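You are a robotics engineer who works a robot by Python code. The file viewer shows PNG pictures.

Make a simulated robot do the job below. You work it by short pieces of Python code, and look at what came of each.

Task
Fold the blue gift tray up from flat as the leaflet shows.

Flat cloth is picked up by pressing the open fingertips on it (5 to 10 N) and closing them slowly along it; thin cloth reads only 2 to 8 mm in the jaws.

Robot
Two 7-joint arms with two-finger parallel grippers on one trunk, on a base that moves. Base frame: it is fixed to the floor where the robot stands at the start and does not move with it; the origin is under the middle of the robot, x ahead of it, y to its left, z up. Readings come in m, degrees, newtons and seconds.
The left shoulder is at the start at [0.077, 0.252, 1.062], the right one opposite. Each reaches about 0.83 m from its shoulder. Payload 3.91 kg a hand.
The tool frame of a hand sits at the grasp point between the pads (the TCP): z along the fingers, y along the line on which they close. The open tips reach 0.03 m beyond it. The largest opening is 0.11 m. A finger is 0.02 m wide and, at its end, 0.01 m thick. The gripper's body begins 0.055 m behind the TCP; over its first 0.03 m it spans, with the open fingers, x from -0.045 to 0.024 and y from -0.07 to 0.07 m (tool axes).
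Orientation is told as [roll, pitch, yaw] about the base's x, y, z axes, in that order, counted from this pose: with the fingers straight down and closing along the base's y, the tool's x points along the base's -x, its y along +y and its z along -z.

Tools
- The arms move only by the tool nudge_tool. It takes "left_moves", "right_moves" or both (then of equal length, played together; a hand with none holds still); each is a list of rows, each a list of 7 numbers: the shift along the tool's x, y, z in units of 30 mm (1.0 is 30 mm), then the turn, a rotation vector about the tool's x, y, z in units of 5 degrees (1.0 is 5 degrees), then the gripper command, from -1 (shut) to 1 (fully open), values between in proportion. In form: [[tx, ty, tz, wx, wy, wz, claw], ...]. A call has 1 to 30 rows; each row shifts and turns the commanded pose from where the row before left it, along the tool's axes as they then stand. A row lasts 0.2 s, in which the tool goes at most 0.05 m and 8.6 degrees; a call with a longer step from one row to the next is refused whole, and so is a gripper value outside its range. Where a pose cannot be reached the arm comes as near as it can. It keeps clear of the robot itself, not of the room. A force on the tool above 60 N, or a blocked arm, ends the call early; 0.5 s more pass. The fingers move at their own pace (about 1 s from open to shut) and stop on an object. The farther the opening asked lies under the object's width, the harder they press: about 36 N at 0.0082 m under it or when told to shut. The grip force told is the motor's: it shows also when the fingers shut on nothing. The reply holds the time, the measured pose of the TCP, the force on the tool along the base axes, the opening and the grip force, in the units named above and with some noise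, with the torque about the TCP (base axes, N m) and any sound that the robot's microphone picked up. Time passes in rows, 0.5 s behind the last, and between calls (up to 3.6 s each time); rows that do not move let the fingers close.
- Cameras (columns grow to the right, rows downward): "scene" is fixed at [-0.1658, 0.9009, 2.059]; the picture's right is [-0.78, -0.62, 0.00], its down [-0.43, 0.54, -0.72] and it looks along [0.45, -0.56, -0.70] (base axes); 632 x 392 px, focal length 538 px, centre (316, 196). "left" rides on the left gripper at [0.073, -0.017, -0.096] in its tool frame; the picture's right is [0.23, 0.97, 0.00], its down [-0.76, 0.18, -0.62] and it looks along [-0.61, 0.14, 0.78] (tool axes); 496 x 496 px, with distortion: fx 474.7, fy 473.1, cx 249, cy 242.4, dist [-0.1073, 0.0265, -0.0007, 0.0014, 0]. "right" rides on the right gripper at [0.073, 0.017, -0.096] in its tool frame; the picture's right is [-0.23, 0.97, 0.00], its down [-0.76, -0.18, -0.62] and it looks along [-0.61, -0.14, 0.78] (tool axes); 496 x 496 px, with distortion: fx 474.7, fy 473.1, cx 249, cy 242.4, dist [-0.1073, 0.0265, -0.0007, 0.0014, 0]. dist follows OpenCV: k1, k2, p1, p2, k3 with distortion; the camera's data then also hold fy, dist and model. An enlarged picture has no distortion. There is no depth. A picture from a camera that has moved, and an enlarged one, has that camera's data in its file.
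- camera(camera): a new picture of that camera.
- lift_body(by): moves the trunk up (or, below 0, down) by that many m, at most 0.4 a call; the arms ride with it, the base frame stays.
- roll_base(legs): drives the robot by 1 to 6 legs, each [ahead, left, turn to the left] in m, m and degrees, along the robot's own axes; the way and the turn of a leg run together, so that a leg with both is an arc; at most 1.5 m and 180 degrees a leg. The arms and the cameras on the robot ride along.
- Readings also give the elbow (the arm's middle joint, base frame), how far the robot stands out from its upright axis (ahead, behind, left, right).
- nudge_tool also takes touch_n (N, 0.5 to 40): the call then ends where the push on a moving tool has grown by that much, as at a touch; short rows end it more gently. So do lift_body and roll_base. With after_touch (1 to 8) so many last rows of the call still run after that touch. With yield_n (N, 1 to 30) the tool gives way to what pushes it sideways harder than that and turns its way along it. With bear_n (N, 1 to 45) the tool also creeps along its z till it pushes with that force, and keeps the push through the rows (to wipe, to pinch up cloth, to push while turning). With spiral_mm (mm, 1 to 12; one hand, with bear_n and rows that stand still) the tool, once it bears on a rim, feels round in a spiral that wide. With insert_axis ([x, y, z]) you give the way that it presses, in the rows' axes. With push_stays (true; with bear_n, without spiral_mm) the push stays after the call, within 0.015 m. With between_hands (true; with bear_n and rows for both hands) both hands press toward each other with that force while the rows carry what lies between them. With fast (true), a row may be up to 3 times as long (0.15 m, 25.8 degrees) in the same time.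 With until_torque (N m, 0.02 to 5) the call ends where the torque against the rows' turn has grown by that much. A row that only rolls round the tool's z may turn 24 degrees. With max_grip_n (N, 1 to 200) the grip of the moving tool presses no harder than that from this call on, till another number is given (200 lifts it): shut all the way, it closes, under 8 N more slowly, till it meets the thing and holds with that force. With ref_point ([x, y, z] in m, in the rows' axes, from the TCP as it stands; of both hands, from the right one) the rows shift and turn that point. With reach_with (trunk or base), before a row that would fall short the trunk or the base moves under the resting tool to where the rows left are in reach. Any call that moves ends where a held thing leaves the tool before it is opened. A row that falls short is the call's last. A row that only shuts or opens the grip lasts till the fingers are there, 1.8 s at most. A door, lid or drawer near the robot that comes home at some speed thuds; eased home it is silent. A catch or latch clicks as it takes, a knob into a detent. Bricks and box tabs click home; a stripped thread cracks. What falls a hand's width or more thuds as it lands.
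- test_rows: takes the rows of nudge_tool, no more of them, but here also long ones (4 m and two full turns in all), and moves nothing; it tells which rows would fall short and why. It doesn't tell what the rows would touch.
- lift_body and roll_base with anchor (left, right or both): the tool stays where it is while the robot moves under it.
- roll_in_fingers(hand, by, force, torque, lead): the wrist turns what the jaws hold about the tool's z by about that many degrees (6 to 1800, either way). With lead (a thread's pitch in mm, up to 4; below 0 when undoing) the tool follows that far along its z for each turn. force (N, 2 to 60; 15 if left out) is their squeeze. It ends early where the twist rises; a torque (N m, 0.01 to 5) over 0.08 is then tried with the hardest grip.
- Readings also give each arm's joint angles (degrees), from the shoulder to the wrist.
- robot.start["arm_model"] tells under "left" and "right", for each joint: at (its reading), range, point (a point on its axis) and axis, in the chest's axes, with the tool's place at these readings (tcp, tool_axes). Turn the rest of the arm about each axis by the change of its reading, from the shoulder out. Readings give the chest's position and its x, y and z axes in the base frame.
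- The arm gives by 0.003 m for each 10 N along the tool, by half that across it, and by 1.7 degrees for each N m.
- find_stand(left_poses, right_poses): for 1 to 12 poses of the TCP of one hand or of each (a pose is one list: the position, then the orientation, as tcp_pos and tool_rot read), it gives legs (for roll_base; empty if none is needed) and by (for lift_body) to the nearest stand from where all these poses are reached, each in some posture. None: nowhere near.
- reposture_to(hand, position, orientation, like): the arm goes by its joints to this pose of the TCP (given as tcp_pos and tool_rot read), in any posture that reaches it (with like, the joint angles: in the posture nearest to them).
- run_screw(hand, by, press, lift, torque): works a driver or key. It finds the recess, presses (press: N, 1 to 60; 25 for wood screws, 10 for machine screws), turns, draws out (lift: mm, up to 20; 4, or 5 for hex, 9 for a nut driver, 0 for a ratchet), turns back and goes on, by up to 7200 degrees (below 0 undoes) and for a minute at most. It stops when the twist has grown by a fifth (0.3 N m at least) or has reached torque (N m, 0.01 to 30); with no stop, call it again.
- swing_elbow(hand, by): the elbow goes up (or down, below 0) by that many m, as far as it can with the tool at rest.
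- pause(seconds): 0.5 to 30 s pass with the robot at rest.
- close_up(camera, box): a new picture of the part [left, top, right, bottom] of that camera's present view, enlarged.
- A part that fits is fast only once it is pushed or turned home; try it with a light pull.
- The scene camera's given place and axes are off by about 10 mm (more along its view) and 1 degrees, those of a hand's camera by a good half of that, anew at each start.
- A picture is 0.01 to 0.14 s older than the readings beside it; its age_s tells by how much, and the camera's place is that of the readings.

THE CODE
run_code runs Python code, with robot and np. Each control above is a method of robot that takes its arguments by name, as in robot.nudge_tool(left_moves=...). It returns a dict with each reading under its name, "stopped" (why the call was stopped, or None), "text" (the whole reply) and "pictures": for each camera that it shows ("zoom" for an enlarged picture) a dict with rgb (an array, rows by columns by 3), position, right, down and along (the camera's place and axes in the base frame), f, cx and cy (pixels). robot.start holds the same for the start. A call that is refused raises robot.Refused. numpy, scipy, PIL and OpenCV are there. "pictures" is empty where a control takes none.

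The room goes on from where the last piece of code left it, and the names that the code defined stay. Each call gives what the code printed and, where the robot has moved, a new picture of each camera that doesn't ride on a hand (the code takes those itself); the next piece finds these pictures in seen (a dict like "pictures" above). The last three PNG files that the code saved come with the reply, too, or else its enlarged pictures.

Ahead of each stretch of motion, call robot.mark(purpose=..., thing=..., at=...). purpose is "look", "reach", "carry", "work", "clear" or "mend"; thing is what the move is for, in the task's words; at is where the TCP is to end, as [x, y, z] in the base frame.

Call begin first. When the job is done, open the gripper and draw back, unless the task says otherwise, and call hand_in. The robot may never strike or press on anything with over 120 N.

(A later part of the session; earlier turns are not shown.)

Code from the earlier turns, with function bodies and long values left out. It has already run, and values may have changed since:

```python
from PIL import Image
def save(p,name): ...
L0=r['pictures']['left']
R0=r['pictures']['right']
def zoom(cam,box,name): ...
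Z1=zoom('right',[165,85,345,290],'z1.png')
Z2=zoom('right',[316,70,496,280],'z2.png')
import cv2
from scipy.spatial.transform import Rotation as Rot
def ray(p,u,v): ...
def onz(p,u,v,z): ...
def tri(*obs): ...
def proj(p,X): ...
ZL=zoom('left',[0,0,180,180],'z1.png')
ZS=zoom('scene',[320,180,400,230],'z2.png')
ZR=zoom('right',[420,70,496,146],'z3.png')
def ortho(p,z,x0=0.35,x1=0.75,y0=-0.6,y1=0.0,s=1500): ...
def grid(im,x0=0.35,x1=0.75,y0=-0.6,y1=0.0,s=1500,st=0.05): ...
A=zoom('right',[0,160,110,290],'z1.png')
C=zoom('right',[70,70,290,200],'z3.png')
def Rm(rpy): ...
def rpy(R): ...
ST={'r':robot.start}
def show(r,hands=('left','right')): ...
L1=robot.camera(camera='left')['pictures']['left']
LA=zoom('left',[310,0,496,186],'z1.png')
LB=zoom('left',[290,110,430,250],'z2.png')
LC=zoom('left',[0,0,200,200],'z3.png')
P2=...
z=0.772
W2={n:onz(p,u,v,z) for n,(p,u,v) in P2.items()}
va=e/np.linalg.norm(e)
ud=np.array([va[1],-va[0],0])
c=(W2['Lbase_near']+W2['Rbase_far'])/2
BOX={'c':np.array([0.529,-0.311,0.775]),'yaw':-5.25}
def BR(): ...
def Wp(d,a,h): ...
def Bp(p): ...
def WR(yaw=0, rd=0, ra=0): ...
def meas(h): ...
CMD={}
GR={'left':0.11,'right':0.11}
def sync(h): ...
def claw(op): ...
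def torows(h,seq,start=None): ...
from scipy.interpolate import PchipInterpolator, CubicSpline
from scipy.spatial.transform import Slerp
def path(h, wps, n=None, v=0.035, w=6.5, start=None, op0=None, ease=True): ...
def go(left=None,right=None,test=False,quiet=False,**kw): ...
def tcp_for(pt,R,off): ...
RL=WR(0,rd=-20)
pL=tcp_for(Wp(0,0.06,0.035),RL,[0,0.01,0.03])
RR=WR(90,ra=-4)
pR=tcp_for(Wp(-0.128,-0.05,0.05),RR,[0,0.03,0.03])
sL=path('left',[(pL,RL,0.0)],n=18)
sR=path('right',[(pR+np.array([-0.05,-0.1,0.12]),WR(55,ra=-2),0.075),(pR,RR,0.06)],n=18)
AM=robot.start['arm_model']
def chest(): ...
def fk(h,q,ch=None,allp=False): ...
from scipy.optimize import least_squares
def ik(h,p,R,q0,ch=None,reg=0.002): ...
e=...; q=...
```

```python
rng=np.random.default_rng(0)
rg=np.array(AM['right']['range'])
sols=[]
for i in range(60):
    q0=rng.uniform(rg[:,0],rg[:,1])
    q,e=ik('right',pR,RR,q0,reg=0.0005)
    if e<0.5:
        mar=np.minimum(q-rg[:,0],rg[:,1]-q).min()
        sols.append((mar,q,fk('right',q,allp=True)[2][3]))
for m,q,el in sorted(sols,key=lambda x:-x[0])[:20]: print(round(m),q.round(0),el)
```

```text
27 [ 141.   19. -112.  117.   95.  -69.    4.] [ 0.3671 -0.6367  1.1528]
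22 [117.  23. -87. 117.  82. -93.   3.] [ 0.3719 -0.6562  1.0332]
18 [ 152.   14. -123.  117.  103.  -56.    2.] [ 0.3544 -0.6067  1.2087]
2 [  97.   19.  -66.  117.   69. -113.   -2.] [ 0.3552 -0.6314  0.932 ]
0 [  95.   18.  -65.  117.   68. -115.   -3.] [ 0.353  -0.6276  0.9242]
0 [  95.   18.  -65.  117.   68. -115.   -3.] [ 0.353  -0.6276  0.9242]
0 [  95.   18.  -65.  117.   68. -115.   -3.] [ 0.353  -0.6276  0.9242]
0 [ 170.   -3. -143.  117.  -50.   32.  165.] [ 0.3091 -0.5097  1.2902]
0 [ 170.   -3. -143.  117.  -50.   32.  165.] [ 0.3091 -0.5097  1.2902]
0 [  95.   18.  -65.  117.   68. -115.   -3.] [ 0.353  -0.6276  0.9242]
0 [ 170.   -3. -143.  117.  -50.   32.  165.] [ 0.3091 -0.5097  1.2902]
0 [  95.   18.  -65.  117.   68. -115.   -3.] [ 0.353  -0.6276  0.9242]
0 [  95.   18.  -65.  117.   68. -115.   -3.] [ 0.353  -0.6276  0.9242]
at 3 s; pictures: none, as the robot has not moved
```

```python
qR,e=ik('right',pR,RR,np.array([125,23,-95,117,86,-85,3.])); print(qR,e)
q0=np.array(ST['r']['right_joint angles'])
for s in np.linspace(0,1,11):
    P,Q,pts,_=fk('right',q0+(qR-q0)*s,allp=True); print(round(s,1),P,rpy(Q).round(0),pts[3])
pL=tcp_for(Wp(0,0.06,0.04),RL,[0,-0.01,0.03]); print(pL, pL+RL@np.array([0,0.01,0.03]), pL+RL@np.array([0,-0.01,0.03]))
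```

```text
[124.8603  23.0214 -95.3218 116.9393  86.1956 -85.3656   4.0218] 0.00018712287924907225
0.0 [ 0.2592 -0.6853  1.1364] [ 0. -0. -5.] [ 0.0219 -0.8284  1.1904]
0.1 [ 0.2799 -0.7013  1.0975] [ 8. -1. -4.] [ 0.0296 -0.8462  1.1398]
0.2 [ 0.307  -0.6999  1.0565] [15. -2.  0.] [ 0.0507 -0.856   1.0918]
0.3 [ 0.3385 -0.6804  1.0176] [20. -4.  6.] [ 0.0837 -0.8572  1.0503]
0.4 [ 0.3705 -0.644   0.9841] [23. -6. 13.] [ 0.1258 -0.8497  1.0184]
0.5 [ 0.3986 -0.5943  0.9574] [24. -9. 22.] [ 0.1738 -0.8338  0.9983]
0.6 [ 0.4189 -0.5365  0.9363] [ 22. -11.  33.] [ 0.2238 -0.81    0.9911]
0.7 [ 0.4295 -0.477   0.9183] [ 18. -12.  46.] [ 0.2719 -0.7791  0.9965]
0.8 [ 0.4313 -0.4226  0.9002] [ 11. -11.  59.] [ 0.3146 -0.7423  1.0135]
0.9 [ 0.4278 -0.3793  0.8797] [ 4. -7. 72.] [ 0.349  -0.7007  1.0398]
1.0 [ 0.4247 -0.3516  0.857 ] [-4. -0. 85.] [ 0.3732 -0.6555  1.0727]
[ 0.5363 -0.2317  0.8398] [ 0.5362 -0.2325  0.8082] [ 0.5345 -0.2513  0.815 ]
at 3 s; pictures: none, as the robot has not moved
```

```python
pL=tcp_for(Wp(0,0.065,0.03),RL,[0,0.01,0.03])
sL=path('left',[(pL,RL,0.0)],v=0.035)
robot.mark(purpose='reach',thing='blue gift tray (base panel, to hold it)',at=list(pL))
r=go(left=sL)
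L2=robot.camera(camera='left')['pictures']['left']; save(L2,'l.png')
```

```text
t 5.7 stopped: None
  left [0.5375, -0.2443, 0.8354] [-20.1, 0.0, -5.2] F [-0.4, 1.0, -0.4] T [-0.06, -0.02, 0.0] op 0.0 28.4 q [114.8, 32.8, -88.5, 99.8, -88.5, 70.2, -114.4]
  >> ["left joints allow a turn about the tool's z of: [50.0, -290.0]"]
at 6 s; pictures: scene, l.png
```

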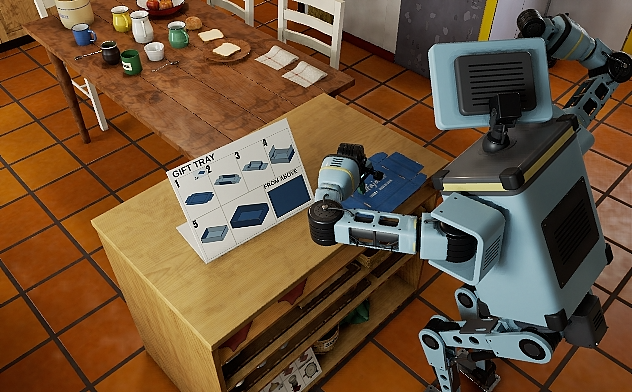

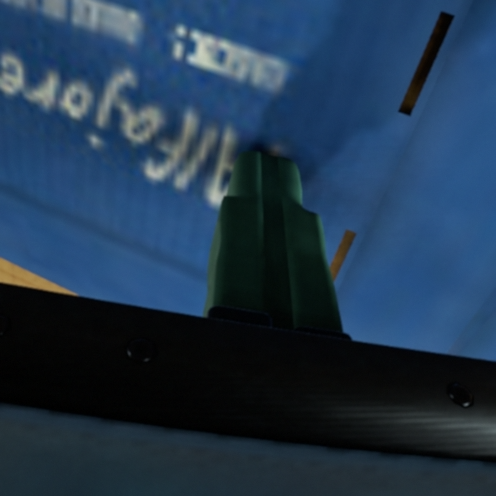

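```python
LD=zoom('left',[350,0,490,140],'z1.png')
print(tri((L2,443,12),(LA,155,190)),tri((L2,410,114),(LA,133,274)),tri((L2,356,233),(LB,191,123)))
```

```text
3.26 times; it has an f, cx and cy of its own
(array([ 0.4786, -0.2152,  0.8023]), [0.00042220652454368844, 0.0004222065245437067]) (array([ 0.504 , -0.2153,  0.8066]), [0.0005064429203500686, 0.0005064429203501646]) (array([ 0.549 , -0.2177,  0.7989]), [0.0014489793995334978, 0.0014489793995332637])
at 6 s; pictures: z1.png
```

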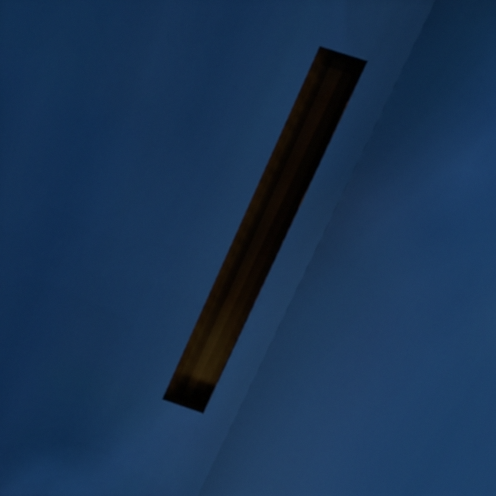

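```python
p,R=CMD['left']
robot.mark(purpose='reach',thing='blue gift tray (base panel, to hold it)',at=list(p-[0,0,0.01]))
sL=[(p-np.array([0,0,0.002*(i+1)]),R,0.0) for i in range(16)]
r=go(left=sL,touch_n=3)
p,R=meas('left'); print('tip',p+R@np.array([0,0.01,0.03]))
L3=robot.camera(camera='left')['pictures']['left']; save(L3,'l.png')
```

```text
t 6.9 stopped: stopped in row 4 (left hand): the force on the tool changed by as much as was asked; the commanded pose now lies on the row's line, as far along as the tool got
  left [0.5356, -0.2441, 0.8332] [-20.1, -0.1, -5.2] F [0.8, 0.4, 0.1] T [-0.03, -0.04, 0.03] op 0.0 27.8 q [114.6, 32.7, -88.5, 99.8, -88.8, 70.1, -114.2]
  >> ["left joints allow a turn about the tool's z of: [50.0, -290.0]", "stopped in row 4 (left hand): the force on the tool changed by as much as was asked; the commanded pose now lies on the row's line, as far along as the tool got"]
tip [ 0.5356 -0.245   0.8016]
at 7 s; pictures: scene, l.png
```

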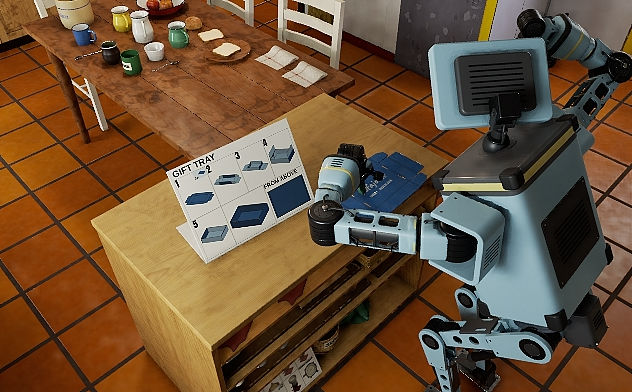

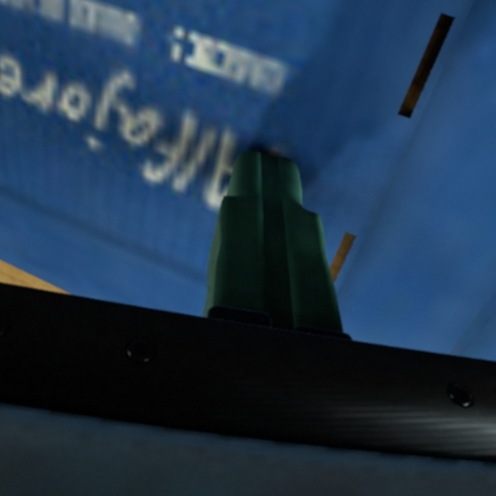

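```python
CAMT={'left':dict(p=np.array([0.073,-0.017,-0.096])),'right':dict(p=np.array([0.073,0.017,-0.096]))}
# exact nominal mount from the start pictures
for h,P_ in (('left',L0),('right',R0)):
    p=np.array(robot.start[h+'_tcp_pos']);R=Rm(robot.start[h+'_tool_rot'])
    C_=np.stack([P_['right'],P_['down'],P_['along']],1)
    print(h,R.T@(P_['position']-p),'\n',R.T@C_)
    CAMT[h]['p']=R.T@(P_['position']-p); U,_,Vt=np.linalg.svd(R.T@C_); CAMT[h]['R']=U@Vt
def corr(p,e):
    C_=np.stack([p['right'],p['down'],p['along']],1)
    q=dict(p); q['position']=np.array(p['position'])+C_@e[:3]; C2=C_@Rot.from_rotvec(e[3:6]).as_matrix()
    q['right'],q['down'],q['along']=C2[:,0],C2[:,1],C2[:,2]; return q
def toolcam(h,p):
    q=dict(p); q['position']=CAMT[h]['p']; C_=CAMT[h]['R']; q['right'],q['down'],q['along']=C_[:,0],C_[:,1],C_[:,2]; return q
# model of the blank: name -> (d,a) from the parameters
DN=['Wb','Lb','Hw','Ain','Win','Amid','s0','s1','sa0','sa1']
D0=np.array([0.068,0.096,0.112,0.193,0.062,0.145,0.0215,0.049,0.092,0.0955])
def mp(name,D):
    g=dict(zip(DN,D)); k,sa,sd=name
    d,a={'base':(g['Wb'],g['Lb']),'wall':(g['Hw'],g['Lb']),'in':(g['Win'],g['Ain']),
         'sOI':(g['s1'],g['sa0']),'sOO':(g['s1'],g['sa1']),'sII':(g['s0'],g['sa0']),'sIO':(g['s0'],g['sa1'])}[k]
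    return sd*d,sa*a
OBS=[('left',ZL,('in',1,-1),344,95),('left',ZL,('in',1,1),293,443),('left',ZL,('base',1,1),9,383),
('left',LA,('in',1,-1),458,222),('left',LA,('base',1,-1),191,133),('left',LB,('base',1,1),136,274),('left',LB,('wall',1,1),87,400),
('left',LC,('wall',-1,1),317,463),('left',LC,('base',-1,1),324,369),('left',LC,('in',-1,1),62,300),
('left',LA,('sOI',1,-1),155,190),('left',LA,('sOO',1,-1),165,192),('left',LA,('sII',1,-1),124,272),('left',LA,('sIO',1,-1),133,274),
('left',LB,('sII',1,1),179,122),('left',LB,('sIO',1,1),191,123),('left',LB,('sOI',1,1),144,214),('left',LB,('sOO',1,1),156,215),
('left',LC,('sOO',-1,-1),348,47),('left',LC,('sOI',-1,-1),360,49),('left',LC,('sIO',-1,-1),343,135),('left',LC,('sII',-1,-1),353,137),('left',LC,('sIO',-1,1),333,255),('left',LC,('sOI',-1,1),338,327),
('left',LD,('sOI',1,-1),320,46),('left',LD,('sOO',1,-1),367,61),('left',LD,('sII',1,-1),163,399),('left',LD,('sIO',1,-1),204,413),('left',L2,('sIO',1,1),356,233),('left',L2,('sII',1,1),346,230),
('right',Z1,('in',-1,-1),67,201),('right',Z1,('in',-1,1),124,417),('right',Z1,('base',-1,-1),289,161),('right',Z1,('base',-1,1),321,408),('right',Z1,('wall',-1,-1),279,59),('right',Z1,('wall',-1,1),329,472),
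('right',ZR,('wall',1,-1),348,100),('right',Z2,('wall',1,1),338,459),('right',Z2,('base',1,1),350,393),
('scene',ZS,('in',1,-1),269,355),('scene',ZS,('in',1,1),40,209),('scene',ZS,('wall',1,-1),515,289),('scene',ZS,('base',1,1),178,86),('scene',ZS,('base',1,-1),430,238)]
FOBS=[('left',ZL,[0.01,-0.055,0.03],269,334),('left',ZL,[-0.01,-0.055,0.03],267,478),('left',LB,[0.01,0.055,0.03],484,284),('left',LB,[-0.01,0.055,0.03],396,437),
('right',A,[0.01,-0.055,0.03],291,80),('right',A,[-0.01,-0.055,0.03],387,255),('right',Z2,[0.01,0.055,0.03],279,94),('right',Z2,[-0.01,0.055,0.03],279,236)]
for h,p,X,u,v in FOBS: print(h,proj(toolcam(h,p),X),u,v)
ZT=0.801
def res(x,fw=1.0):
    E={'left':x[0:6],'right':x[6:12],'scene':x[12:18]}; c=np.array([x[18],x[19],x[21]]); Rz=Rot.from_euler('z',x[20]).as_matrix(); D=x[22:]
    out=[]
    for h,p,n,u,v in OBS:
        d,a=mp(n,D); X=c+Rz@np.array([d,a,0]); dist=np.linalg.norm(X-p['position'])
        out+=list((proj(corr(p,E[h]),X)[0]-[u,v])/p['f']*dist/0.0005)
    for h,p,X,u,v in FOBS:
        out+=list(fw*(proj(corr(toolcam(h,p),E[h]),X)[0]-[u,v])/p['f']*0.15/0.0007)
    for h,s in (('left',1),('right',1),('scene',2)):
        out+=list(E[h][:3]/(0.004*s))+list(E[h][3:]/np.radians(0.5*s))
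    out.append((x[21]-ZT)/0.001)
    return np.array(out)
x0=np.r_[np.zeros(18),0.52,-0.31,np.radians(-5.2),ZT,D0]
for fw in (0,1):
    s=least_squares(res,x0,args=(fw,),x_scale=0.001); x=s.x
    print('cost',s.cost,'\nL',x[:3],np.degrees(x[3:6]),'\nR',x[6:9],np.degrees(x[9:12]),'\nS',x[12:15],np.degrees(x[15:18]),'\nbox',x[18:20],np.degrees(x[20]),x[21],dict(zip(DN,x[22:].round(4))))
print(s.fun.round(1))
```

```text
left [ 0.0727 -0.0182 -0.095 ] 
 [[ 0.228  -0.7612 -0.607 ]
 [ 0.9736  0.1784  0.142 ]
 [ 0.0002 -0.6235  0.7819]]
right [ 0.0734  0.018  -0.096 ] 
 [[-0.2273 -0.7616 -0.6067]
 [ 0.9739 -0.1765 -0.1434]
 [ 0.0021 -0.6234  0.7819]]
left [[208.3657 315.4614]] 269 334
left [[209.224  473.2783]] 267 478
left [[495.9642 276.8743]] 484 284
left [[399.9806 448.8534]] 396 437
right [[312.1893 108.7811]] 291 80
right [[412.7416 291.0302]] 387 255
right [[294.6781 107.5572]] 279 94
right [[293.7527 246.8182]] 279 236
cost 19.700242379326394 
L [-0.0003  0.0026 -0.0122] [ 0.1627 -0.0046 -0.21  ] 
R [ 0.0034  0.0029 -0.003 ] [-0.1897 -0.1138 -0.5395] 
S [-0.0054  0.0027 -0.0128] [0.6377 0.5358 0.6291] 
box [ 0.5178 -0.3118] -4.78591929698007 0.7997609828954207 {'Wb': np.float64(0.0702), 'Lb': np.float64(0.0993), 'Hw': np.float64(0.1155), 'Ain': np.float64(0.199), 'Win': np.float64(0.0633), 'Amid': np.float64(-9.4026), 's0': np.float64(0.0222), 's1': np.float64(0.051), 'sa0': np.float64(0.0949), 'sa1': np.float64(0.0985)}
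cost 24.0831375255546 
L [-0.0026  0.0015 -0.0112] [ 0.1226 -0.0745 -0.1729] 
R [ 0.003   0.0015 -0.0011] [-0.3212 -0.3225 -0.5342] 
S [-0.0058  0.0022 -0.0105] [0.6536 0.595  0.6584] 
box [ 0.518  -0.3145] -4.8468754789109 0.7986101457333932 {'Wb': np.float64(0.0702), 'Lb': np.float64(0.0992), 'Hw': np.float64(0.1154), 'Ain': np.float64(0.1988), 'Win': np.float64(0.0633), 'Amid': np.float64(1.2062), 's0': np.float64(0.0222), 's1': np.float64(0.051), 'sa0': np.float64(0.0949), 'sa1': np.float64(0.0985)}
[-0.4  0.4 -1.1  0.5 -1.2 -0.9  0.4  0.6 -0.4  0.1  0.2  0.1  0.3 -0.3 -0.1  0.3 -0.3  0.   0.6  0.4  0.2 -0.7  0.3 -0.3 -0.2 -0.3  0.4 -0.1  0.2 -0.7  0.6
  0.2 -0.1 -0.3  0.1  0.5  0.8 -0.3 -0.1  0.2 -0.3 -0.3 -0.  -0.   0.6  0.5 -0.   0.6 -0.2  0.8 -0.5  0.7  0.2 -0.3 -0.2 -0.3  0.4 -0.1  0.5 -0.7 -0.5  0.3
  0.5  0.5  0.6 -1.3 -0.4 -0.2 -1.5  0.3 -0.3  0.4  1.1  0.3  0.7 -0.3 -0.7  0.3 -1.   0.3 -0.6  0.6  0.5  0.1  0.7 -0.6  0.3 -0.4  0.2 -0.4 -0.2 -0.3 -0.4
 -0.4 -0.5  0.5  0.5 -0.4  1.1  0.6 -0.3  0.1 -0.4 -0.4 -0.7  0.4 -2.8  0.2 -0.1 -0.3  0.7  0.4 -0.3 -0.6 -0.6 -1.1 -0.7  0.3 -1.3  0.7  0.6  0.7 -2.4]
at 7 s; pictures: none, as the robot has not moved
```

```python
EE={'left':x[0:6].copy(),'right':x[6:12].copy(),'scene':x[12:18].copy()}
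BOX['c']=np.array([0.518,-0.3135,0.8005]); BOX['yaw']=-4.85
p,R=meas('left')
robot.mark(purpose='work',thing='blue gift tray (hold the base panel down)',at=list(p))
try:
    r=robot.nudge_tool(left_moves=[[0,0,0,0,0,0,-1]]*4,bear_n=14,push_stays=True,insert_axis=list(map(float,R.T@np.array([0,0,-1.]))))
    show(r,['left'])
except robot.Refused as ex: print('refused',ex)
```

```text
t 8.0 stopped: None
  left [0.5358, -0.2438, 0.8322] [-20.2, -0.2, -5.2] F [-1.0, 2.6, 12.6] T [0.0, 0.0, 0.03] op 0.0 28.0 q [114.3, 32.7, -88.4, 99.7, -89.1, 69.8, -114.4]
  >> ["left joints allow a turn about the tool's z of: [50.0, -280.0]"]
at 8 s; pictures: scene
```

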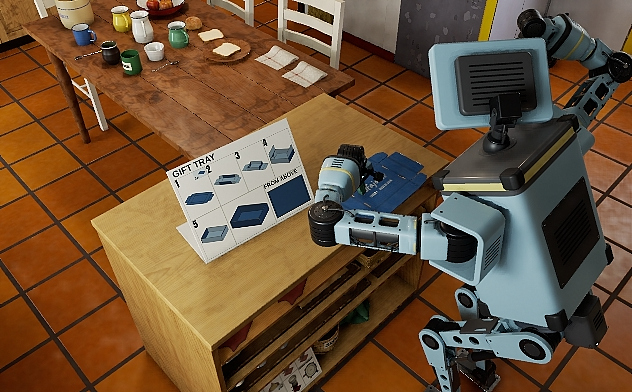

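```python
BOX['c'][2]=0.801
RR=WR(90,ra=-4)
pR=tcp_for(Wp(-0.126,-0.05,0.03),RR,[0,0.055,0.03])
qR,e=ik('right',pR,RR,np.array([125,23,-95,117,86,-85,3.])); print(pR,qR,e)
robot.mark(purpose='reach',thing='blue gift tray (near long wall)',at=list(pR))
r=robot.reposture_to(hand='right',position=list(map(float,pR)),orientation=list(map(float,rpy(RR))),like=list(map(float,qR)))
show(r); sync('right')
def cam(h,name=None):
    p=robot.camera(camera=h)['pictures'][h]; 
    if name: save(p,name)
    return p
R2=cam('right','r.png'); L4=cam('left','l.png')
```

```text
[ 0.4408 -0.3571  0.8648] [125.2923  23.4826 -94.8261 114.0406  87.1177 -85.5674   0.1981] 0.0008924364688273537
t 13.0 stopped: None
  left [0.5359, -0.2439, 0.8321] [-20.2, -0.2, -5.2] F [-2.0, 2.0, 13.9] T [0.01, 0.05, -0.02] op 0.0 28.0 q [114.6, 32.7, -89.4, 99.6, -88.8, 69.0, -114.5]
  right [0.44, -0.358, 0.864] [-4.2, -0.1, 85.1] F [0.4, 0.4, -0.2] T [0.01, -0.01, 0.04] op 0.1101 0.0 q [125.8, 23.6, -95.7, 114.3, 87.1, -84.7, 0.5]
at 13 s; pictures: scene, r.png, l.png
```

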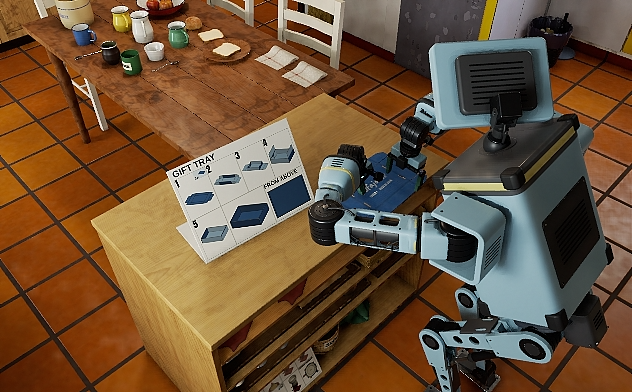

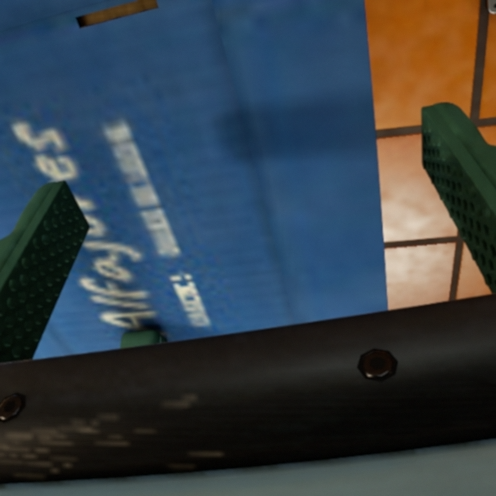

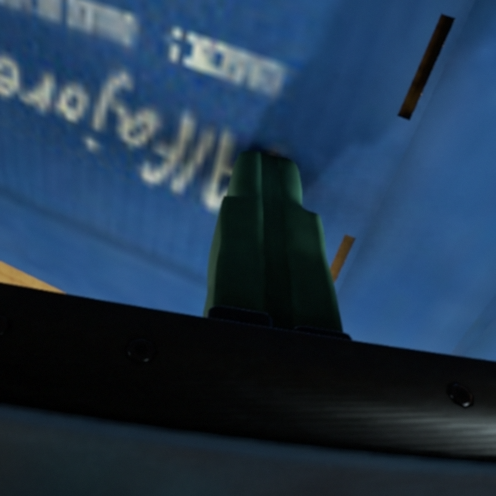

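```python
def cc(h,p): return corr(p,EE[h])
def bz(h,p,u,v,hh=0): return Bp(onz(cc(h,p),u,v,BOX['c'][2]+hh))
RA=zoom('right',[60,0,180,120],'z1.png')
g=R2['rgb'].astype(float); br=g[...,2]-g[...,0]
for v in (10,60,110,160,200,280,300):
    row=br[v,330:420]; i=np.argmax(row<0); u=330+i-1+row[i-1]/(row[i-1]-row[i]); print(v,u,bz('right',R2,u,v))
print(bz('right',R2,77,18),bz('right',R2,80,27),bz('right',R2,158,7))
p,R=meas('right'); print(Bp(p+R@np.array([0,0.055,0.03])))
# table edge
for (u,v) in [(45,249),(300,216)]: print(bz('right',C,u,v,-0.002))
```

```text
3.81 times; it has an f, cx and cy of its own
10 364.16326530612247 [-0.1165 -0.0792  0.    ]
60 368.5681818181818 [-0.1164 -0.0629  0.    ]
110 372.77777777777777 [-0.1164 -0.0445  0.    ]
160 377.0487804878049 [-0.1165 -0.0237  0.    ]
200 380.30555555555554 [-0.1166 -0.0048  0.    ]
280 386.0 [-0.1168  0.0412  0.    ]
300 387.0 [-0.1167  0.0549  0.    ]
[-0.0235 -0.097   0.    ] [-0.0233 -0.094   0.    ] [-0.0519 -0.0938  0.    ]
[-0.1266 -0.0508  0.0291]
[-0.1141 -0.2837 -0.002 ]
[-0.1138 -0.1652 -0.002 ]
at 13 s; pictures: z1.png
```

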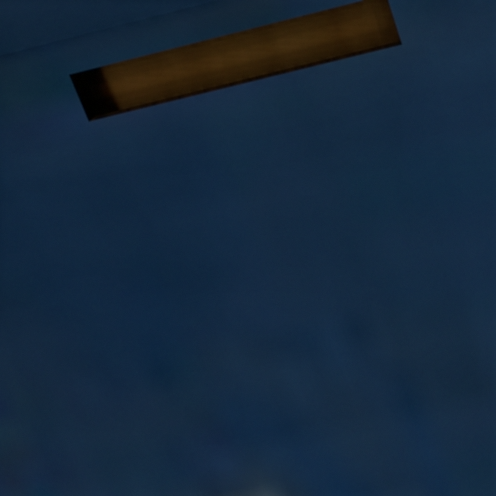

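```python
BOX['c']=Wp(-0.001,0.001,0)
offN=[0,0.055,0.03]
def tipseq(h,pts,R,off,op,**k):
    return path(h,[(tcp_for(Wp(*q),R,off),R,op) for q in pts],**k)
robot.mark(purpose='reach',thing='blue gift tray (near long wall)',at=list(tcp_for(Wp(-0.1155,-0.05,-0.005),RR,offN)))
r=go(right=tipseq('right',[(-0.1215,-0.05,0.004),(-0.1195,-0.05,-0.005)],RR,offN,0.11,n=4))
r=go(right=tipseq('right',[(-0.1115,-0.05,-0.005)],RR,offN,0.11,n=8,ease=False),touch_n=2.5)
def tip(h,off):
    p,R=meas(h); return Bp(p+R@np.array(off))
print(tip('right',offN)); print(r['left_contact_force'])
R3=cam('right','r.png')
```

```text
t 14.2 stopped: None
  right [0.4469, -0.3561, 0.8293] [-3.9, 0.3, 84.9] F [-0.3, 0.1, 0.6] T [0.0, 0.0, -0.01] op 0.1101 0.1 q [122.1, 22.6, -98.1, 112.0, 83.1, -82.7, -0.3]
  >> ["right joints allow a turn about the tool's z of: [170.0, -170.0]"]
t 16.2 stopped: stopped in row 7 (right hand): the force on the tool changed by as much as was asked; the commanded pose now lies on the row's line, as far along as the tool got
  right [0.4501, -0.3569, 0.832] [-3.9, 0.3, 84.8] F [0.1, 0.5, -0.4] T [0.0, -0.03, 0.0] op 0.1101 0.0 q [122.1, 22.7, -97.9, 111.3, 83.3, -82.8, -1.1]
  >> ["right joints allow a turn about the tool's z of: [170.0, -170.0]", "stopped in row 7 (right hand): the force on the tool changed by as much as was asked; the commanded pose now lies on the row's line, as far along as the tool got"]
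[-0.1158 -0.0498 -0.0027]
[-0.8, 1.5, 14.1]
at 16 s; pictures: scene, r.png
```

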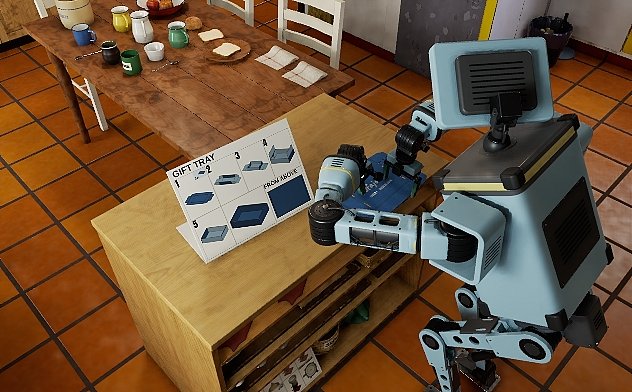

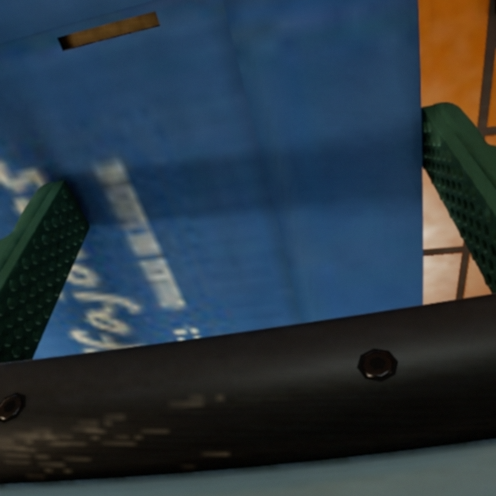

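```python
t0=tip('right',offN); print(t0)
rad=0.0453
pts=[(t0[0]+0.0012,t0[1],t0[2])]+[(t0[0]+0.0015+rad*(1-np.cos(np.radians(th))),t0[1],t0[2]+rad*np.sin(np.radians(th))) for th in (2,6,11,17,24,32,40)]
Rn=CMD['right'][1]
seq=[(tcp_for(Wp(*q),Rn,offN),Rn,0.11) for q in pts]
robot.mark(purpose='work',thing='blue gift tray (fold the near long wall up)',at=list(seq[-1][0]))
r=go(right=seq); print(tip('right',offN),pts[-1],r['left_contact_force'])
R3=cam('right','r.png')
```

```text
[-0.1158 -0.0498 -0.0027]
t 18.0 stopped: None
  right [0.465, -0.3574, 0.8578] [-3.9, 0.3, 84.8] F [0.1, 0.5, 0.4] T [-0.02, 0.02, 0.04] op 0.1101 0.0 q [124.3, 22.6, -95.3, 109.2, 86.6, -85.1, -3.6]
  >> ["right joints allow a turn about the tool's z of: [170.0, -160.0]"]
[-0.1009 -0.0491  0.0231] (np.float64(-0.10372160443010053), np.float64(-0.04983894133525996), np.float64(0.02644737092594317)) [1.0, 0.3, 13.4]
at 18 s; pictures: scene, r.png
```

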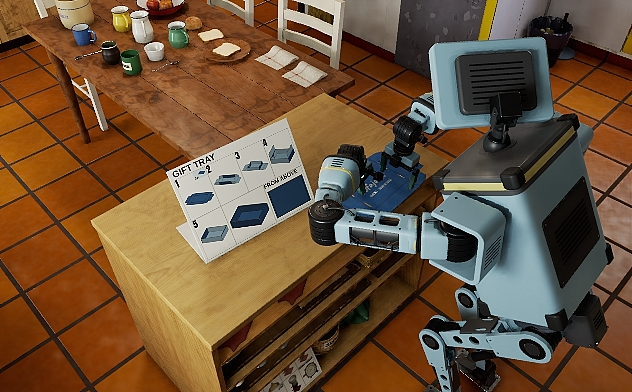

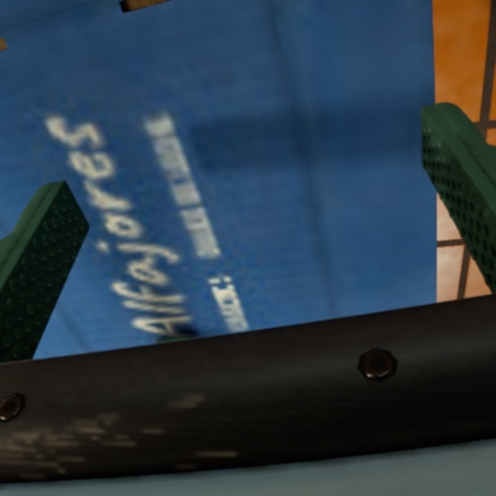

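```python
g=R3['rgb'].astype(float); br=g[...,2]-g[...,0]
for v in (10,60,90,240,280,295):
    row=br[v,400:470]; i=np.argmax(row<0); u=400+i-1+row[i-1]/(row[i-1]-row[i]); print(v,u,bz('right',R3,u,v),bz('right',R3,u,v,0.01),bz('right',R3,u,v,0.02))
print(bz('right',R3,124,13),bz('right',R3,120,3),bz('right',R3,7,49))
L5=cam('left','l.png')
for P_,uv in ((L4,[(445,14),(454,17),(399,116),(410,119),(355,238)]),):
    print([bz('left',P_,*q) for q in uv])
SZ=zoom('scene',[350,140,450,215],'z1.png')
print(r['text'])
```

```text
10 431.3265306122449 [-0.1109 -0.0779  0.    ] [-0.1086 -0.0807  0.01  ] [-0.1064 -0.0834  0.02  ]
60 432.875 [-0.1111 -0.0623  0.    ] [-0.1089 -0.066   0.01  ] [-0.1066 -0.0697  0.02  ]
90 433.6136363636364 [-0.1113 -0.052   0.    ] [-0.109  -0.0564  0.01  ] [-0.1067 -0.0608  0.02  ]
240 436.6 [-0.1128  0.0136  0.    ] [-0.1105  0.005   0.01  ] [-0.1081 -0.0037  0.02  ]
280 436.2857142857143 [-0.1132  0.0369  0.    ] [-0.1108  0.0268  0.01  ] [-0.1084  0.0167  0.02  ]
295 436.0833333333333 [-0.1133  0.0466  0.    ] [-0.1109  0.0358  0.01  ] [-0.1085  0.0251  0.02  ]
[-0.0176 -0.0964  0.    ] [-0.0174 -0.0996  0.    ] [ 0.0273 -0.0954  0.    ]
[array([-0.0508,  0.093 ,  0.    ]), array([-0.0508,  0.0953,  0.    ]), array([-0.022 ,  0.0925,  0.    ]), array([-0.0223,  0.0957,  0.    ]), array([0.0216, 0.0956, 0.    ])]
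5.23 times; it has an f, cx and cy of its own
clock: 18.0
left_tcp_pos: [0.5373, -0.2443, 0.8312]
left_tool_rot: [-20.3, -0.4, -5.0]
left_contact_force: [1.0, 0.3, 13.4]
left_still pressing with: 14
left_torque: [0.0, 0.02, 0.04]
left_opening: 0.0
left_finger_force: 28.0
left_joint angles: [114.6, 32.7, -89.4, 99.6, -88.9, 68.9, -114.4]
left_elbow: [0.4206, 0.1033, 1.028]
right_tcp_pos: [0.465, -0.3574, 0.8578]
right_tool_rot: [-3.9, 0.3, 84.8]
right_contact_force: [0.1, 0.5, 0.4]
right_torque: [-0.02, 0.02, 0.04]
right_opening: 0.1101
right_finger_force: 0.0
right_joint angles: [124.3, 22.6, -95.3, 109.2, 86.6, -85.1, -3.6]
right_elbow: [0.3756, -0.6553, 1.0771]
right joints allow a turn about the tool's z of: [170.0, -160.0]
trunk travel left (down, up): [-0.327, 0.187]
robot x, y, heading: [0.0146, -0.2638, -5.4]
stands out: [0.567, 0.312, 0.47, 0.412]
chest position: [0.0731, -0.2713, 1.0752]
chest axes: [[0.8435, -0.0789, -0.5312], [0.0932, 0.9956, 0.0001], [0.5289, -0.0496, 0.8472]]
at 18 s; pictures: l.png, z1.png
```

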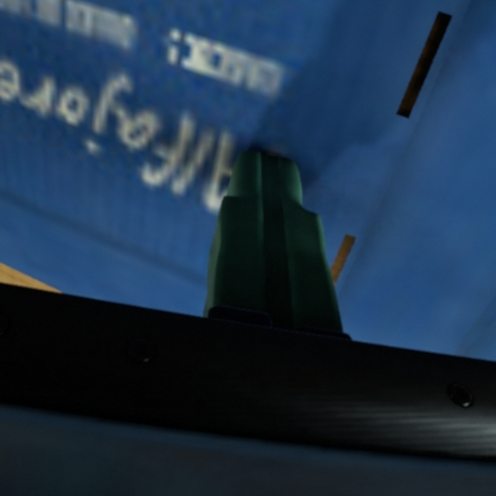

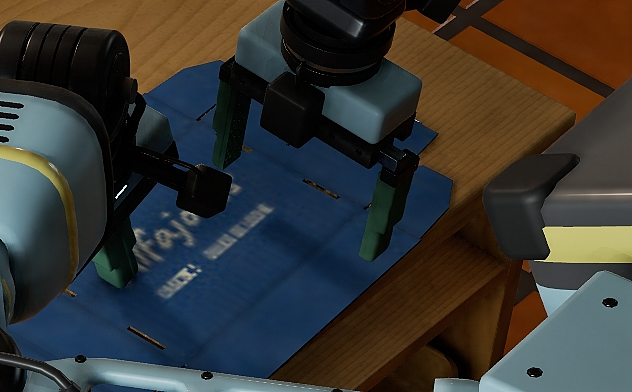

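```python
SZ2=zoom('scene',[405,155,445,195],'z1.png')
SZ3=zoom('scene',[340,195,400,232],'z2.png')
```

```text
9.80 times; it has an f, cx and cy of its own
10.53 times; it has an f, cx and cy of its own
at 18 s; pictures: z1.png, z2.png
```

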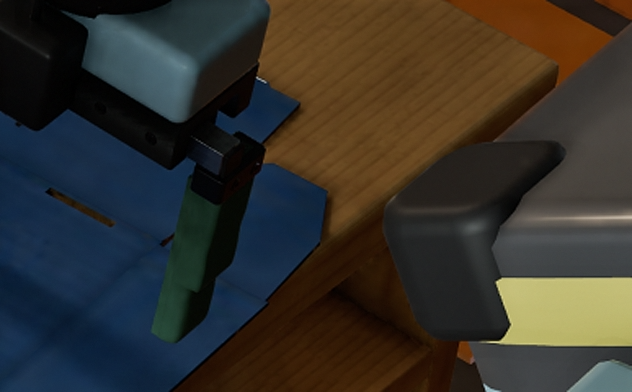

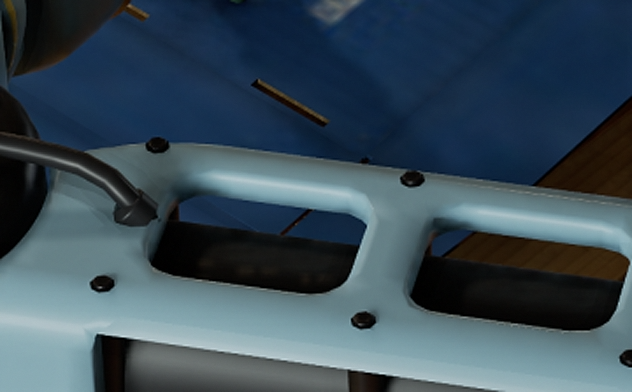

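```python
DD=x[22:].copy()
def fitbox(obs):
    def f(y):
        Rz=Rot.from_euler('z',y[2],degrees=True).as_matrix(); c=np.array([y[0],y[1],BOX['c'][2]]); o=[]
        for h,p,n,u,v in obs:
            d,a=mp(n,DD); o+=list((onz(cc(h,p),u,v,c[2])-(c+Rz@np.array([d,a,0])))[:2]*1000)
        return o
    s=least_squares(f,[*BOX['c'][:2],BOX['yaw']],x_scale=[.001,.001,.5]); print('fit',s.x,np.round(s.fun,1)); return s.x
y=fitbox([('right',R3,('sII',-1,-1),124,13),('right',R3,('sIO',-1,-1),120,3),('left',L5,('sOI',1,-1),438,12),('left',L5,('sOO',1,-1),451,15),('left',L5,('sII',1,-1),397,114),('left',L5,('sIO',1,-1),409,117),('left',L5,('sIO',1,1),355,237)])
BOX['c'][:2]=y[:2]; BOX['yaw']=y[2]
for n,uv in dict(slot1=(46,192),slot2=(114,223),inner=(299,104),wallc=(267,300),ear1=(327,192),ear2=(322,241),base=(161,246)).items():
    print(n,bz('scene',SZ2,*uv),bz('scene',SZ2,*uv,0.005))
print(bz('right',R3,431.3,10),bz('right',R3,436.1,295))
print('table',bz('scene',SZ2,553,64,-0.002),bz('scene',SZ2,330,236,-0.002))
```

```text
fit [ 0.5197 -0.3161 -3.759 ] [ 0.1  2.3  0.2  2.7  0.7 -0.8  0.4 -1.2 -0.  -0.7 -0.4 -0.9 -1.1 -1.4]
slot1 [-0.0239 -0.0939  0.    ] [-0.0268 -0.0889  0.005 ]
slot2 [-0.0521 -0.0962  0.    ] [-0.055  -0.0912  0.005 ]
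inner [-0.0654 -0.1966  0.    ] [-0.0681 -0.1911  0.005 ]
wallc [-0.1166 -0.098   0.    ] [-0.1191 -0.093   0.005 ]
ear1 [-0.1004 -0.1615  0.    ] [-0.1031 -0.1562  0.005 ]
ear2 [-0.1138 -0.1376  0.    ] [-0.1164 -0.1324  0.005 ]
base [-0.0719 -0.0971  0.    ] [-0.0747 -0.092   0.005 ]
[-0.1152 -0.0723  0.    ] [-0.1153  0.0522  0.    ]
table [-0.1226 -0.2811 -0.002 ] [-0.1135 -0.1439 -0.002 ]
at 18 s; pictures: none, as the robot has not moved
```

```python
def orthoB(h,p,hh=0,d0=-0.16,d1=0.16,a0=-0.3,a1=0.3,s=1600,st=0.05,gr=True):
    H=int((d1-d0)*s);W=int((a1-a0)*s)
    ds=d1-(np.arange(H)+.5)/s; as_=a1-(np.arange(W)+.5)/s
    X,Y=np.meshgrid(ds,as_,indexing='ij')
    P_=BOX['c']+np.stack([X.ravel(),Y.ravel(),np.full(X.size,hh)],1)@BR().T
    uv=proj(cc(h,p),P_).reshape(H,W,2).astype(np.float32)
    im=cv2.remap(p['rgb'],uv[...,0],uv[...,1],cv2.INTER_CUBIC)
    return grid(im,d0,d1,a0,a1,s,st) if gr else im
i1=orthoB('right',C,-0.002,d0=-0.15,d1=-0.05,a0=-0.32,a1=-0.06,s=3600,st=0.02)
i2=orthoB('left',L1,-0.002,d0=-0.15,d1=-0.05,a0=0.06,a1=0.32,s=3600,st=0.02)
Image.fromarray(np.vstack([i1,i2])).save('o1.png')
```

```text
at 18 s; pictures: o1.png
```

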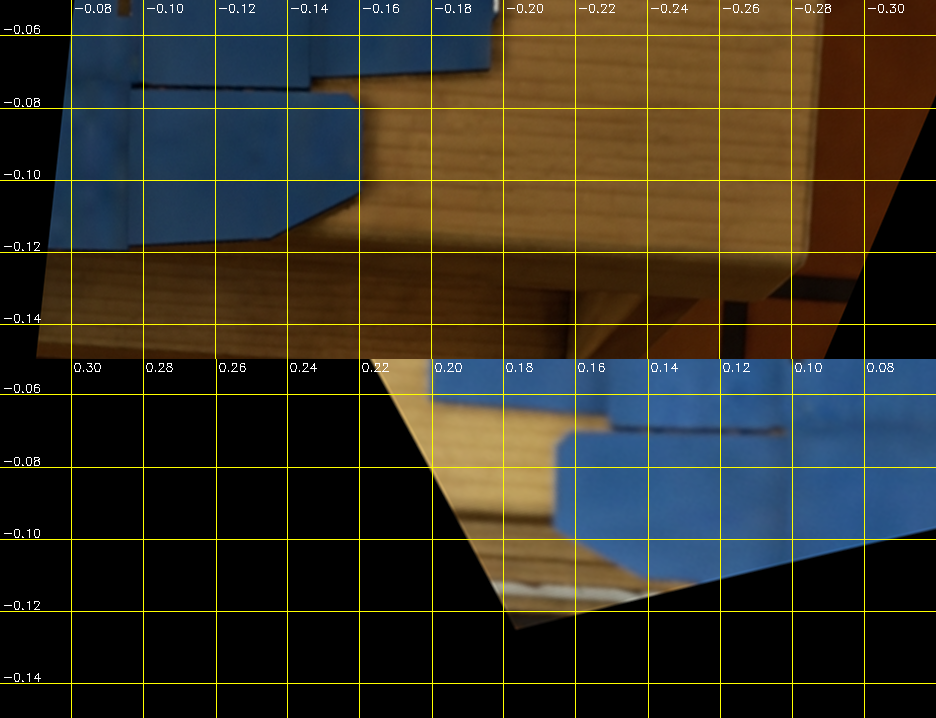

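```python
# the commanded pose is the measured one now (free air)
sync('right')
RW=WR(90,ra=-30); aa=-0.045
T=lambda d,a,h,R,off=offN: tcp_for(Wp(d,a,h),R,off)
seq=path('right',[(T(-0.122,aa,0.012,WR(90,ra=-16)),WR(90,ra=-16),0.11),(T(-0.122,aa,-0.004,WR(90,ra=-27)),WR(90,ra=-27),0.11),(T(-0.1175,aa,-0.009,RW),RW,0.11)],n=8)
seq+=[(T(-0.114,aa,-0.009,RW),RW,0.11),(T(-0.112,aa,-0.0085,RW),RW,0.11)]
def edge(th,rad=0.0453): return -0.0702-rad*np.cos(np.radians(th)), rad*np.sin(np.radians(th))-0.002
for th in (3,8,14,20):
    e_=edge(th); seq.append((T(e_[0]+0.0038,aa,e_[1]-0.0065,RW),RW,0.11))
seq+= [seq[-1]]*3
go(right=seq,test=True)
```

```text
every row is in reach
at 18 s; pictures: scene
```

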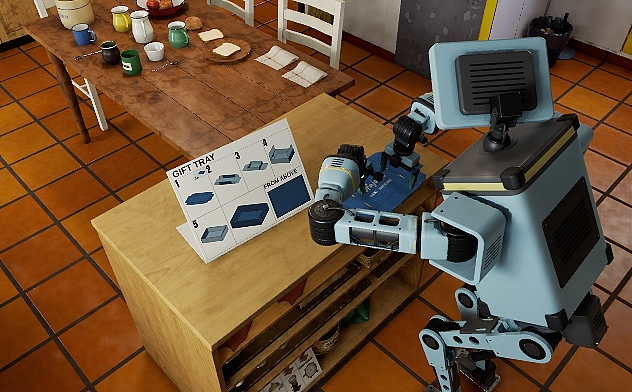

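```python
robot.mark(purpose='mend',thing='blue gift tray (get under the near long wall again)',at=list(seq[9][0]))
r=go(right=seq[:10]); print(tip('right',offN))
robot.mark(purpose='work',thing='blue gift tray (fold the near long wall up)',at=list(seq[-1][0]))
r=go(right=seq[10:]); print(tip('right',offN),r['left_contact_force']); print(r['text'])
R4=cam('right','r.png'); SZ=zoom('scene',[350,140,450,215],'z1.png')
```

```text
t 20.3 stopped: None
  right [0.4366, -0.3558, 0.8469] [-30.0, -0.4, 86.6] F [1.4, -0.8, 0.3] T [-0.01, 0.01, -0.03] op 0.1101 0.0 q [125.8, 22.0, -103.9, 129.2, 55.9, -87.0, 19.3]
  >> ["right joints allow a turn about the tool's z of: [180.0, -220.0]"]
[-0.113  -0.0449 -0.0076]
t 21.8 stopped: None
  right [0.4389, -0.3558, 0.8628] [-29.9, -0.3, 86.6] F [-1.9, -0.2, -2.3] T [0.03, 0.05, 0.02] op 0.1101 0.1 q [127.2, 22.5, -102.0, 129.2, 58.5, -87.5, 18.0]
  >> ["right joints allow a turn about the tool's z of: [170.0, -210.0]"]
[-0.1108 -0.0448  0.0084] [1.3, -0.2, 13.5]
clock: 21.8
left_tcp_pos: [0.5374, -0.2445, 0.8312]
left_tool_rot: [-20.3, -0.5, -5.0]
left_contact_force: [1.3, -0.2, 13.5]
left_mean force: [1.08, 0.02, 13.62]
left_still pressing with: 14
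left_torque: [-0.07, -0.03, 0.1]
left_opening: 0.0
left_finger_force: 28.0
left_joint angles: [114.6, 32.7, -89.4, 99.6, -89.0, 68.8, -114.4]
left_elbow: [0.4206, 0.1033, 1.028]
right_tcp_pos: [0.4389, -0.3558, 0.8628]
right_tool_rot: [-29.9, -0.3, 86.6]
right_contact_force: [-1.9, -0.2, -2.3]
right_mean force: [-2.29, -0.25, -2.41]
right_torque: [0.03, 0.05, 0.02]
right_opening: 0.1101
right_finger_force: 0.1
right_joint angles: [127.2, 22.5, -102.0, 129.2, 58.5, -87.5, 18.0]
right_elbow: [0.3742, -0.6547, 1.0878]
right joints allow a turn about the tool's z of: [170.0, -210.0]
trunk travel left (down, up): [-0.327, 0.187]
robot x, y, heading: [0.0145, -0.2638, -5.5]
stands out: [0.567, 0.312, 0.47, 0.419]
chest position: [0.073, -0.2714, 1.0754]
chest axes: [[0.8437, -0.0789, -0.5311], [0.0933, 0.9956, 0.0002], [0.5287, -0.0497, 0.8473]]
5.23 times; it has an f, cx and cy of its own
at 22 s; pictures: scene, r.png, z1.png
```

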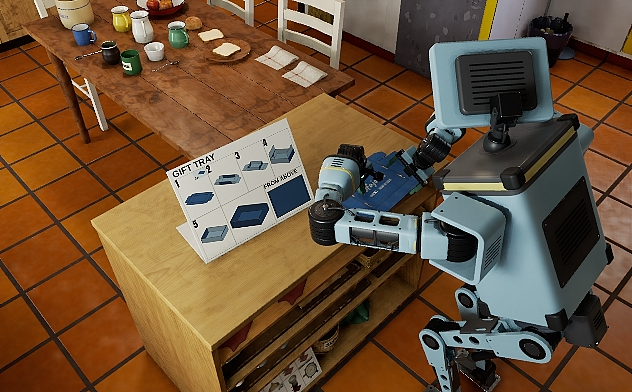

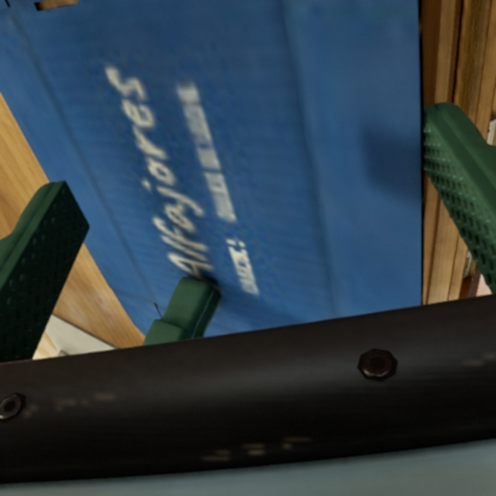

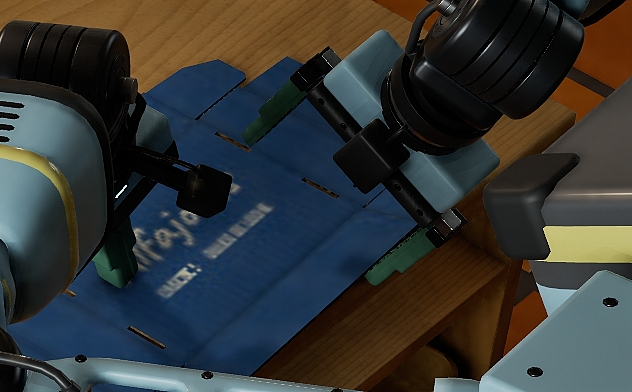

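```python
def hold(h,n,rows=4):
    p,R=meas(h)
    r=robot.nudge_tool(**{h+'_moves':[[0,0,0,0,0,0,claw(GR[h])]]*rows},bear_n=n,push_stays=True,insert_axis=list(map(float,R.T@np.array([0,0,-1.]))))
    show(r,[h]); sync(h); return r
def mf(r,h): return BR().T@np.array(r.get(h+'_mean force',r[h+'_contact_force']))
robot.mark(purpose='work',thing='blue gift tray (hold the base panel down)',at=list(meas('left')[0]))
hold('left',26)
def wtip(th):
    if th<=60:
        e_=edge(th); return e_[0]+0.0038,e_[1]-0.0065
    rr=0.037; t=np.radians(th)
    return -0.0702-rr*np.cos(t)-0.002*np.sin(t), rr*np.sin(t)-0.002*np.cos(t)
def nearseq(ths): return [(T(wtip(t)[0],aa,wtip(t)[1],RW),RW,0.11) for t in ths]
seq=nearseq([27,35,43,50,50,50,50])
robot.mark(purpose='work',thing='blue gift tray (fold the near long wall up)',at=list(nearseq([110])[0][0]))
r=go(right=seq); print(tip('right',offN),wtip(50),mf(r,'right'),mf(r,'left'))
R4=cam('right','r.png')
seq=nearseq([58,66,74,82,90,90,90,90])
r=go(right=seq); print(tip('right',offN),wtip(90),mf(r,'right'),mf(r,'left'))
R5=cam('right','r2.png'); SZ=zoom('scene',[350,140,450,215],'z1.png')
```

```text
t 22.8 stopped: None
  left [0.5374, -0.2444, 0.8307] [-20.6, -0.6, -5.0] F [0.0, 1.8, 26.0] T [0.02, 0.07, 0.03] op 0.0 27.9 q [114.4, 32.7, -89.3, 99.5, -89.1, 68.6, -114.6]
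  >> ["left joints allow a turn about the tool's z of: [50.0, -280.0]"]
t 24.5 stopped: None
  right [0.4515, -0.3575, 0.8846] [-29.9, -0.3, 86.6] F [-2.7, 0.0, -1.1] T [-0.06, 0.04, 0.05] op 0.1101 0.1 q [131.0, 23.0, -100.1, 127.4, 63.0, -86.6, 15.1]
  >> ["right joints allow a turn about the tool's z of: [180.0, -200.0]"]
[-0.0981 -0.0457  0.0302] (np.float64(-0.09551827871880023), np.float64(0.0262018132732897)) [-2.9796 -0.8672 -0.59  ] [ 0.5376  2.19   26.08  ]
t 26.2 stopped: None
  right [0.4747, -0.3575, 0.895] [-29.7, -0.3, 86.6] F [-3.2, -0.9, 0.2] T [-0.05, 0.15, 0.03] op 0.1101 0.1 q [131.7, 23.5, -98.9, 123.2, 64.8, -85.3, 10.3]
  >> ["right joints allow a turn about the tool's z of: [180.0, -190.0]"]
[-0.0751 -0.0442  0.0407] (np.float64(-0.0722), np.float64(0.037)) [-2.2542 -1.2304  0.34  ] [ 0.7836  2.1059 26.1   ]
5.23 times; it has an f, cx and cy of its own
at 26 s; pictures: scene, r.png, r2.png, z1.png
```

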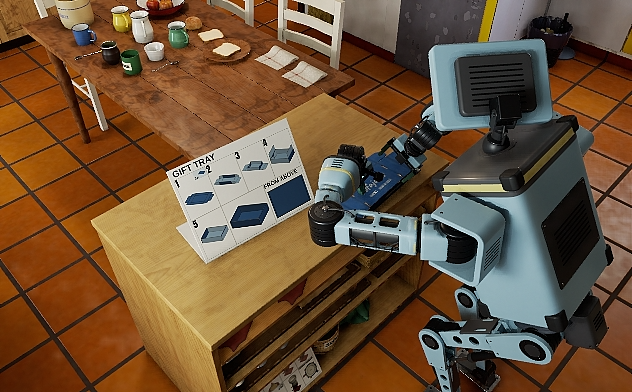

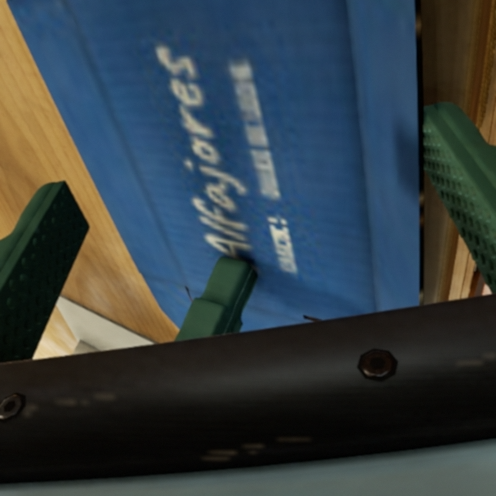

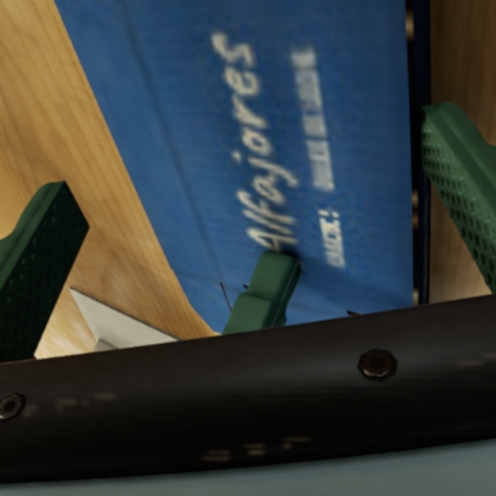

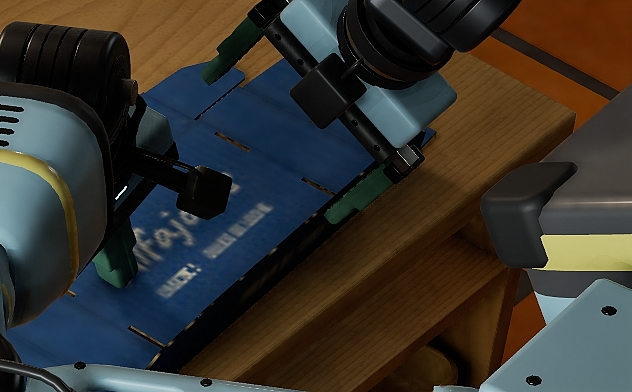

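```python
def err(h):
    return meas(h)[0]-CMD[h][0]
print(BR().T@err('right'))
sync('right')
RWm=CMD['right'][1]
seq=[(T(*q,RWm),RWm,0.11) for q in [(-0.0705,aa,0.0385),(-0.065,aa,0.037),(-0.0605,aa,0.036)]]
r=go(right=seq); print(tip('right',offN),mf(r,'right'))
R6=cam('right','r.png')
offF=lambda op:[0,-op/2,0.03]
RF=WR(90,ra=2.5)
pF=tcp_for(Wp(0.124,aa,0.012),RF,offF(0.08))
w1=(T(-0.061,aa,0.05,RWm),RWm,0.11)
Rb=WR(90,ra=-22); w2=(T(-0.045,aa,0.062,Rb),Rb,0.105)
Rb=WR(90,ra=-6); w3=(tcp_for(Wp(0.105,aa,0.05),Rb,offF(0.085)),Rb,0.085)
seq=path('right',[w1,w2,w3,(pF,RF,0.08)],n=11)
go(right=seq,test=True)
```

```text
[-0.0026  0.0007  0.0035]
t 27.2 stopped: None
  right [0.4889, -0.3596, 0.8897] [-29.6, -0.4, 86.6] F [-2.4, 0.4, 0.7] T [0.03, 0.17, -0.02] op 0.1101 0.0 q [130.8, 23.6, -99.3, 120.4, 64.1, -83.9, 8.0]
  >> ["right joints allow a turn about the tool's z of: [190.0, -190.0]"]
[-0.0609 -0.0453  0.0354] [-2.4211  0.2418  0.7   ]
every row is in reach
at 27 s; pictures: scene, r.png
```

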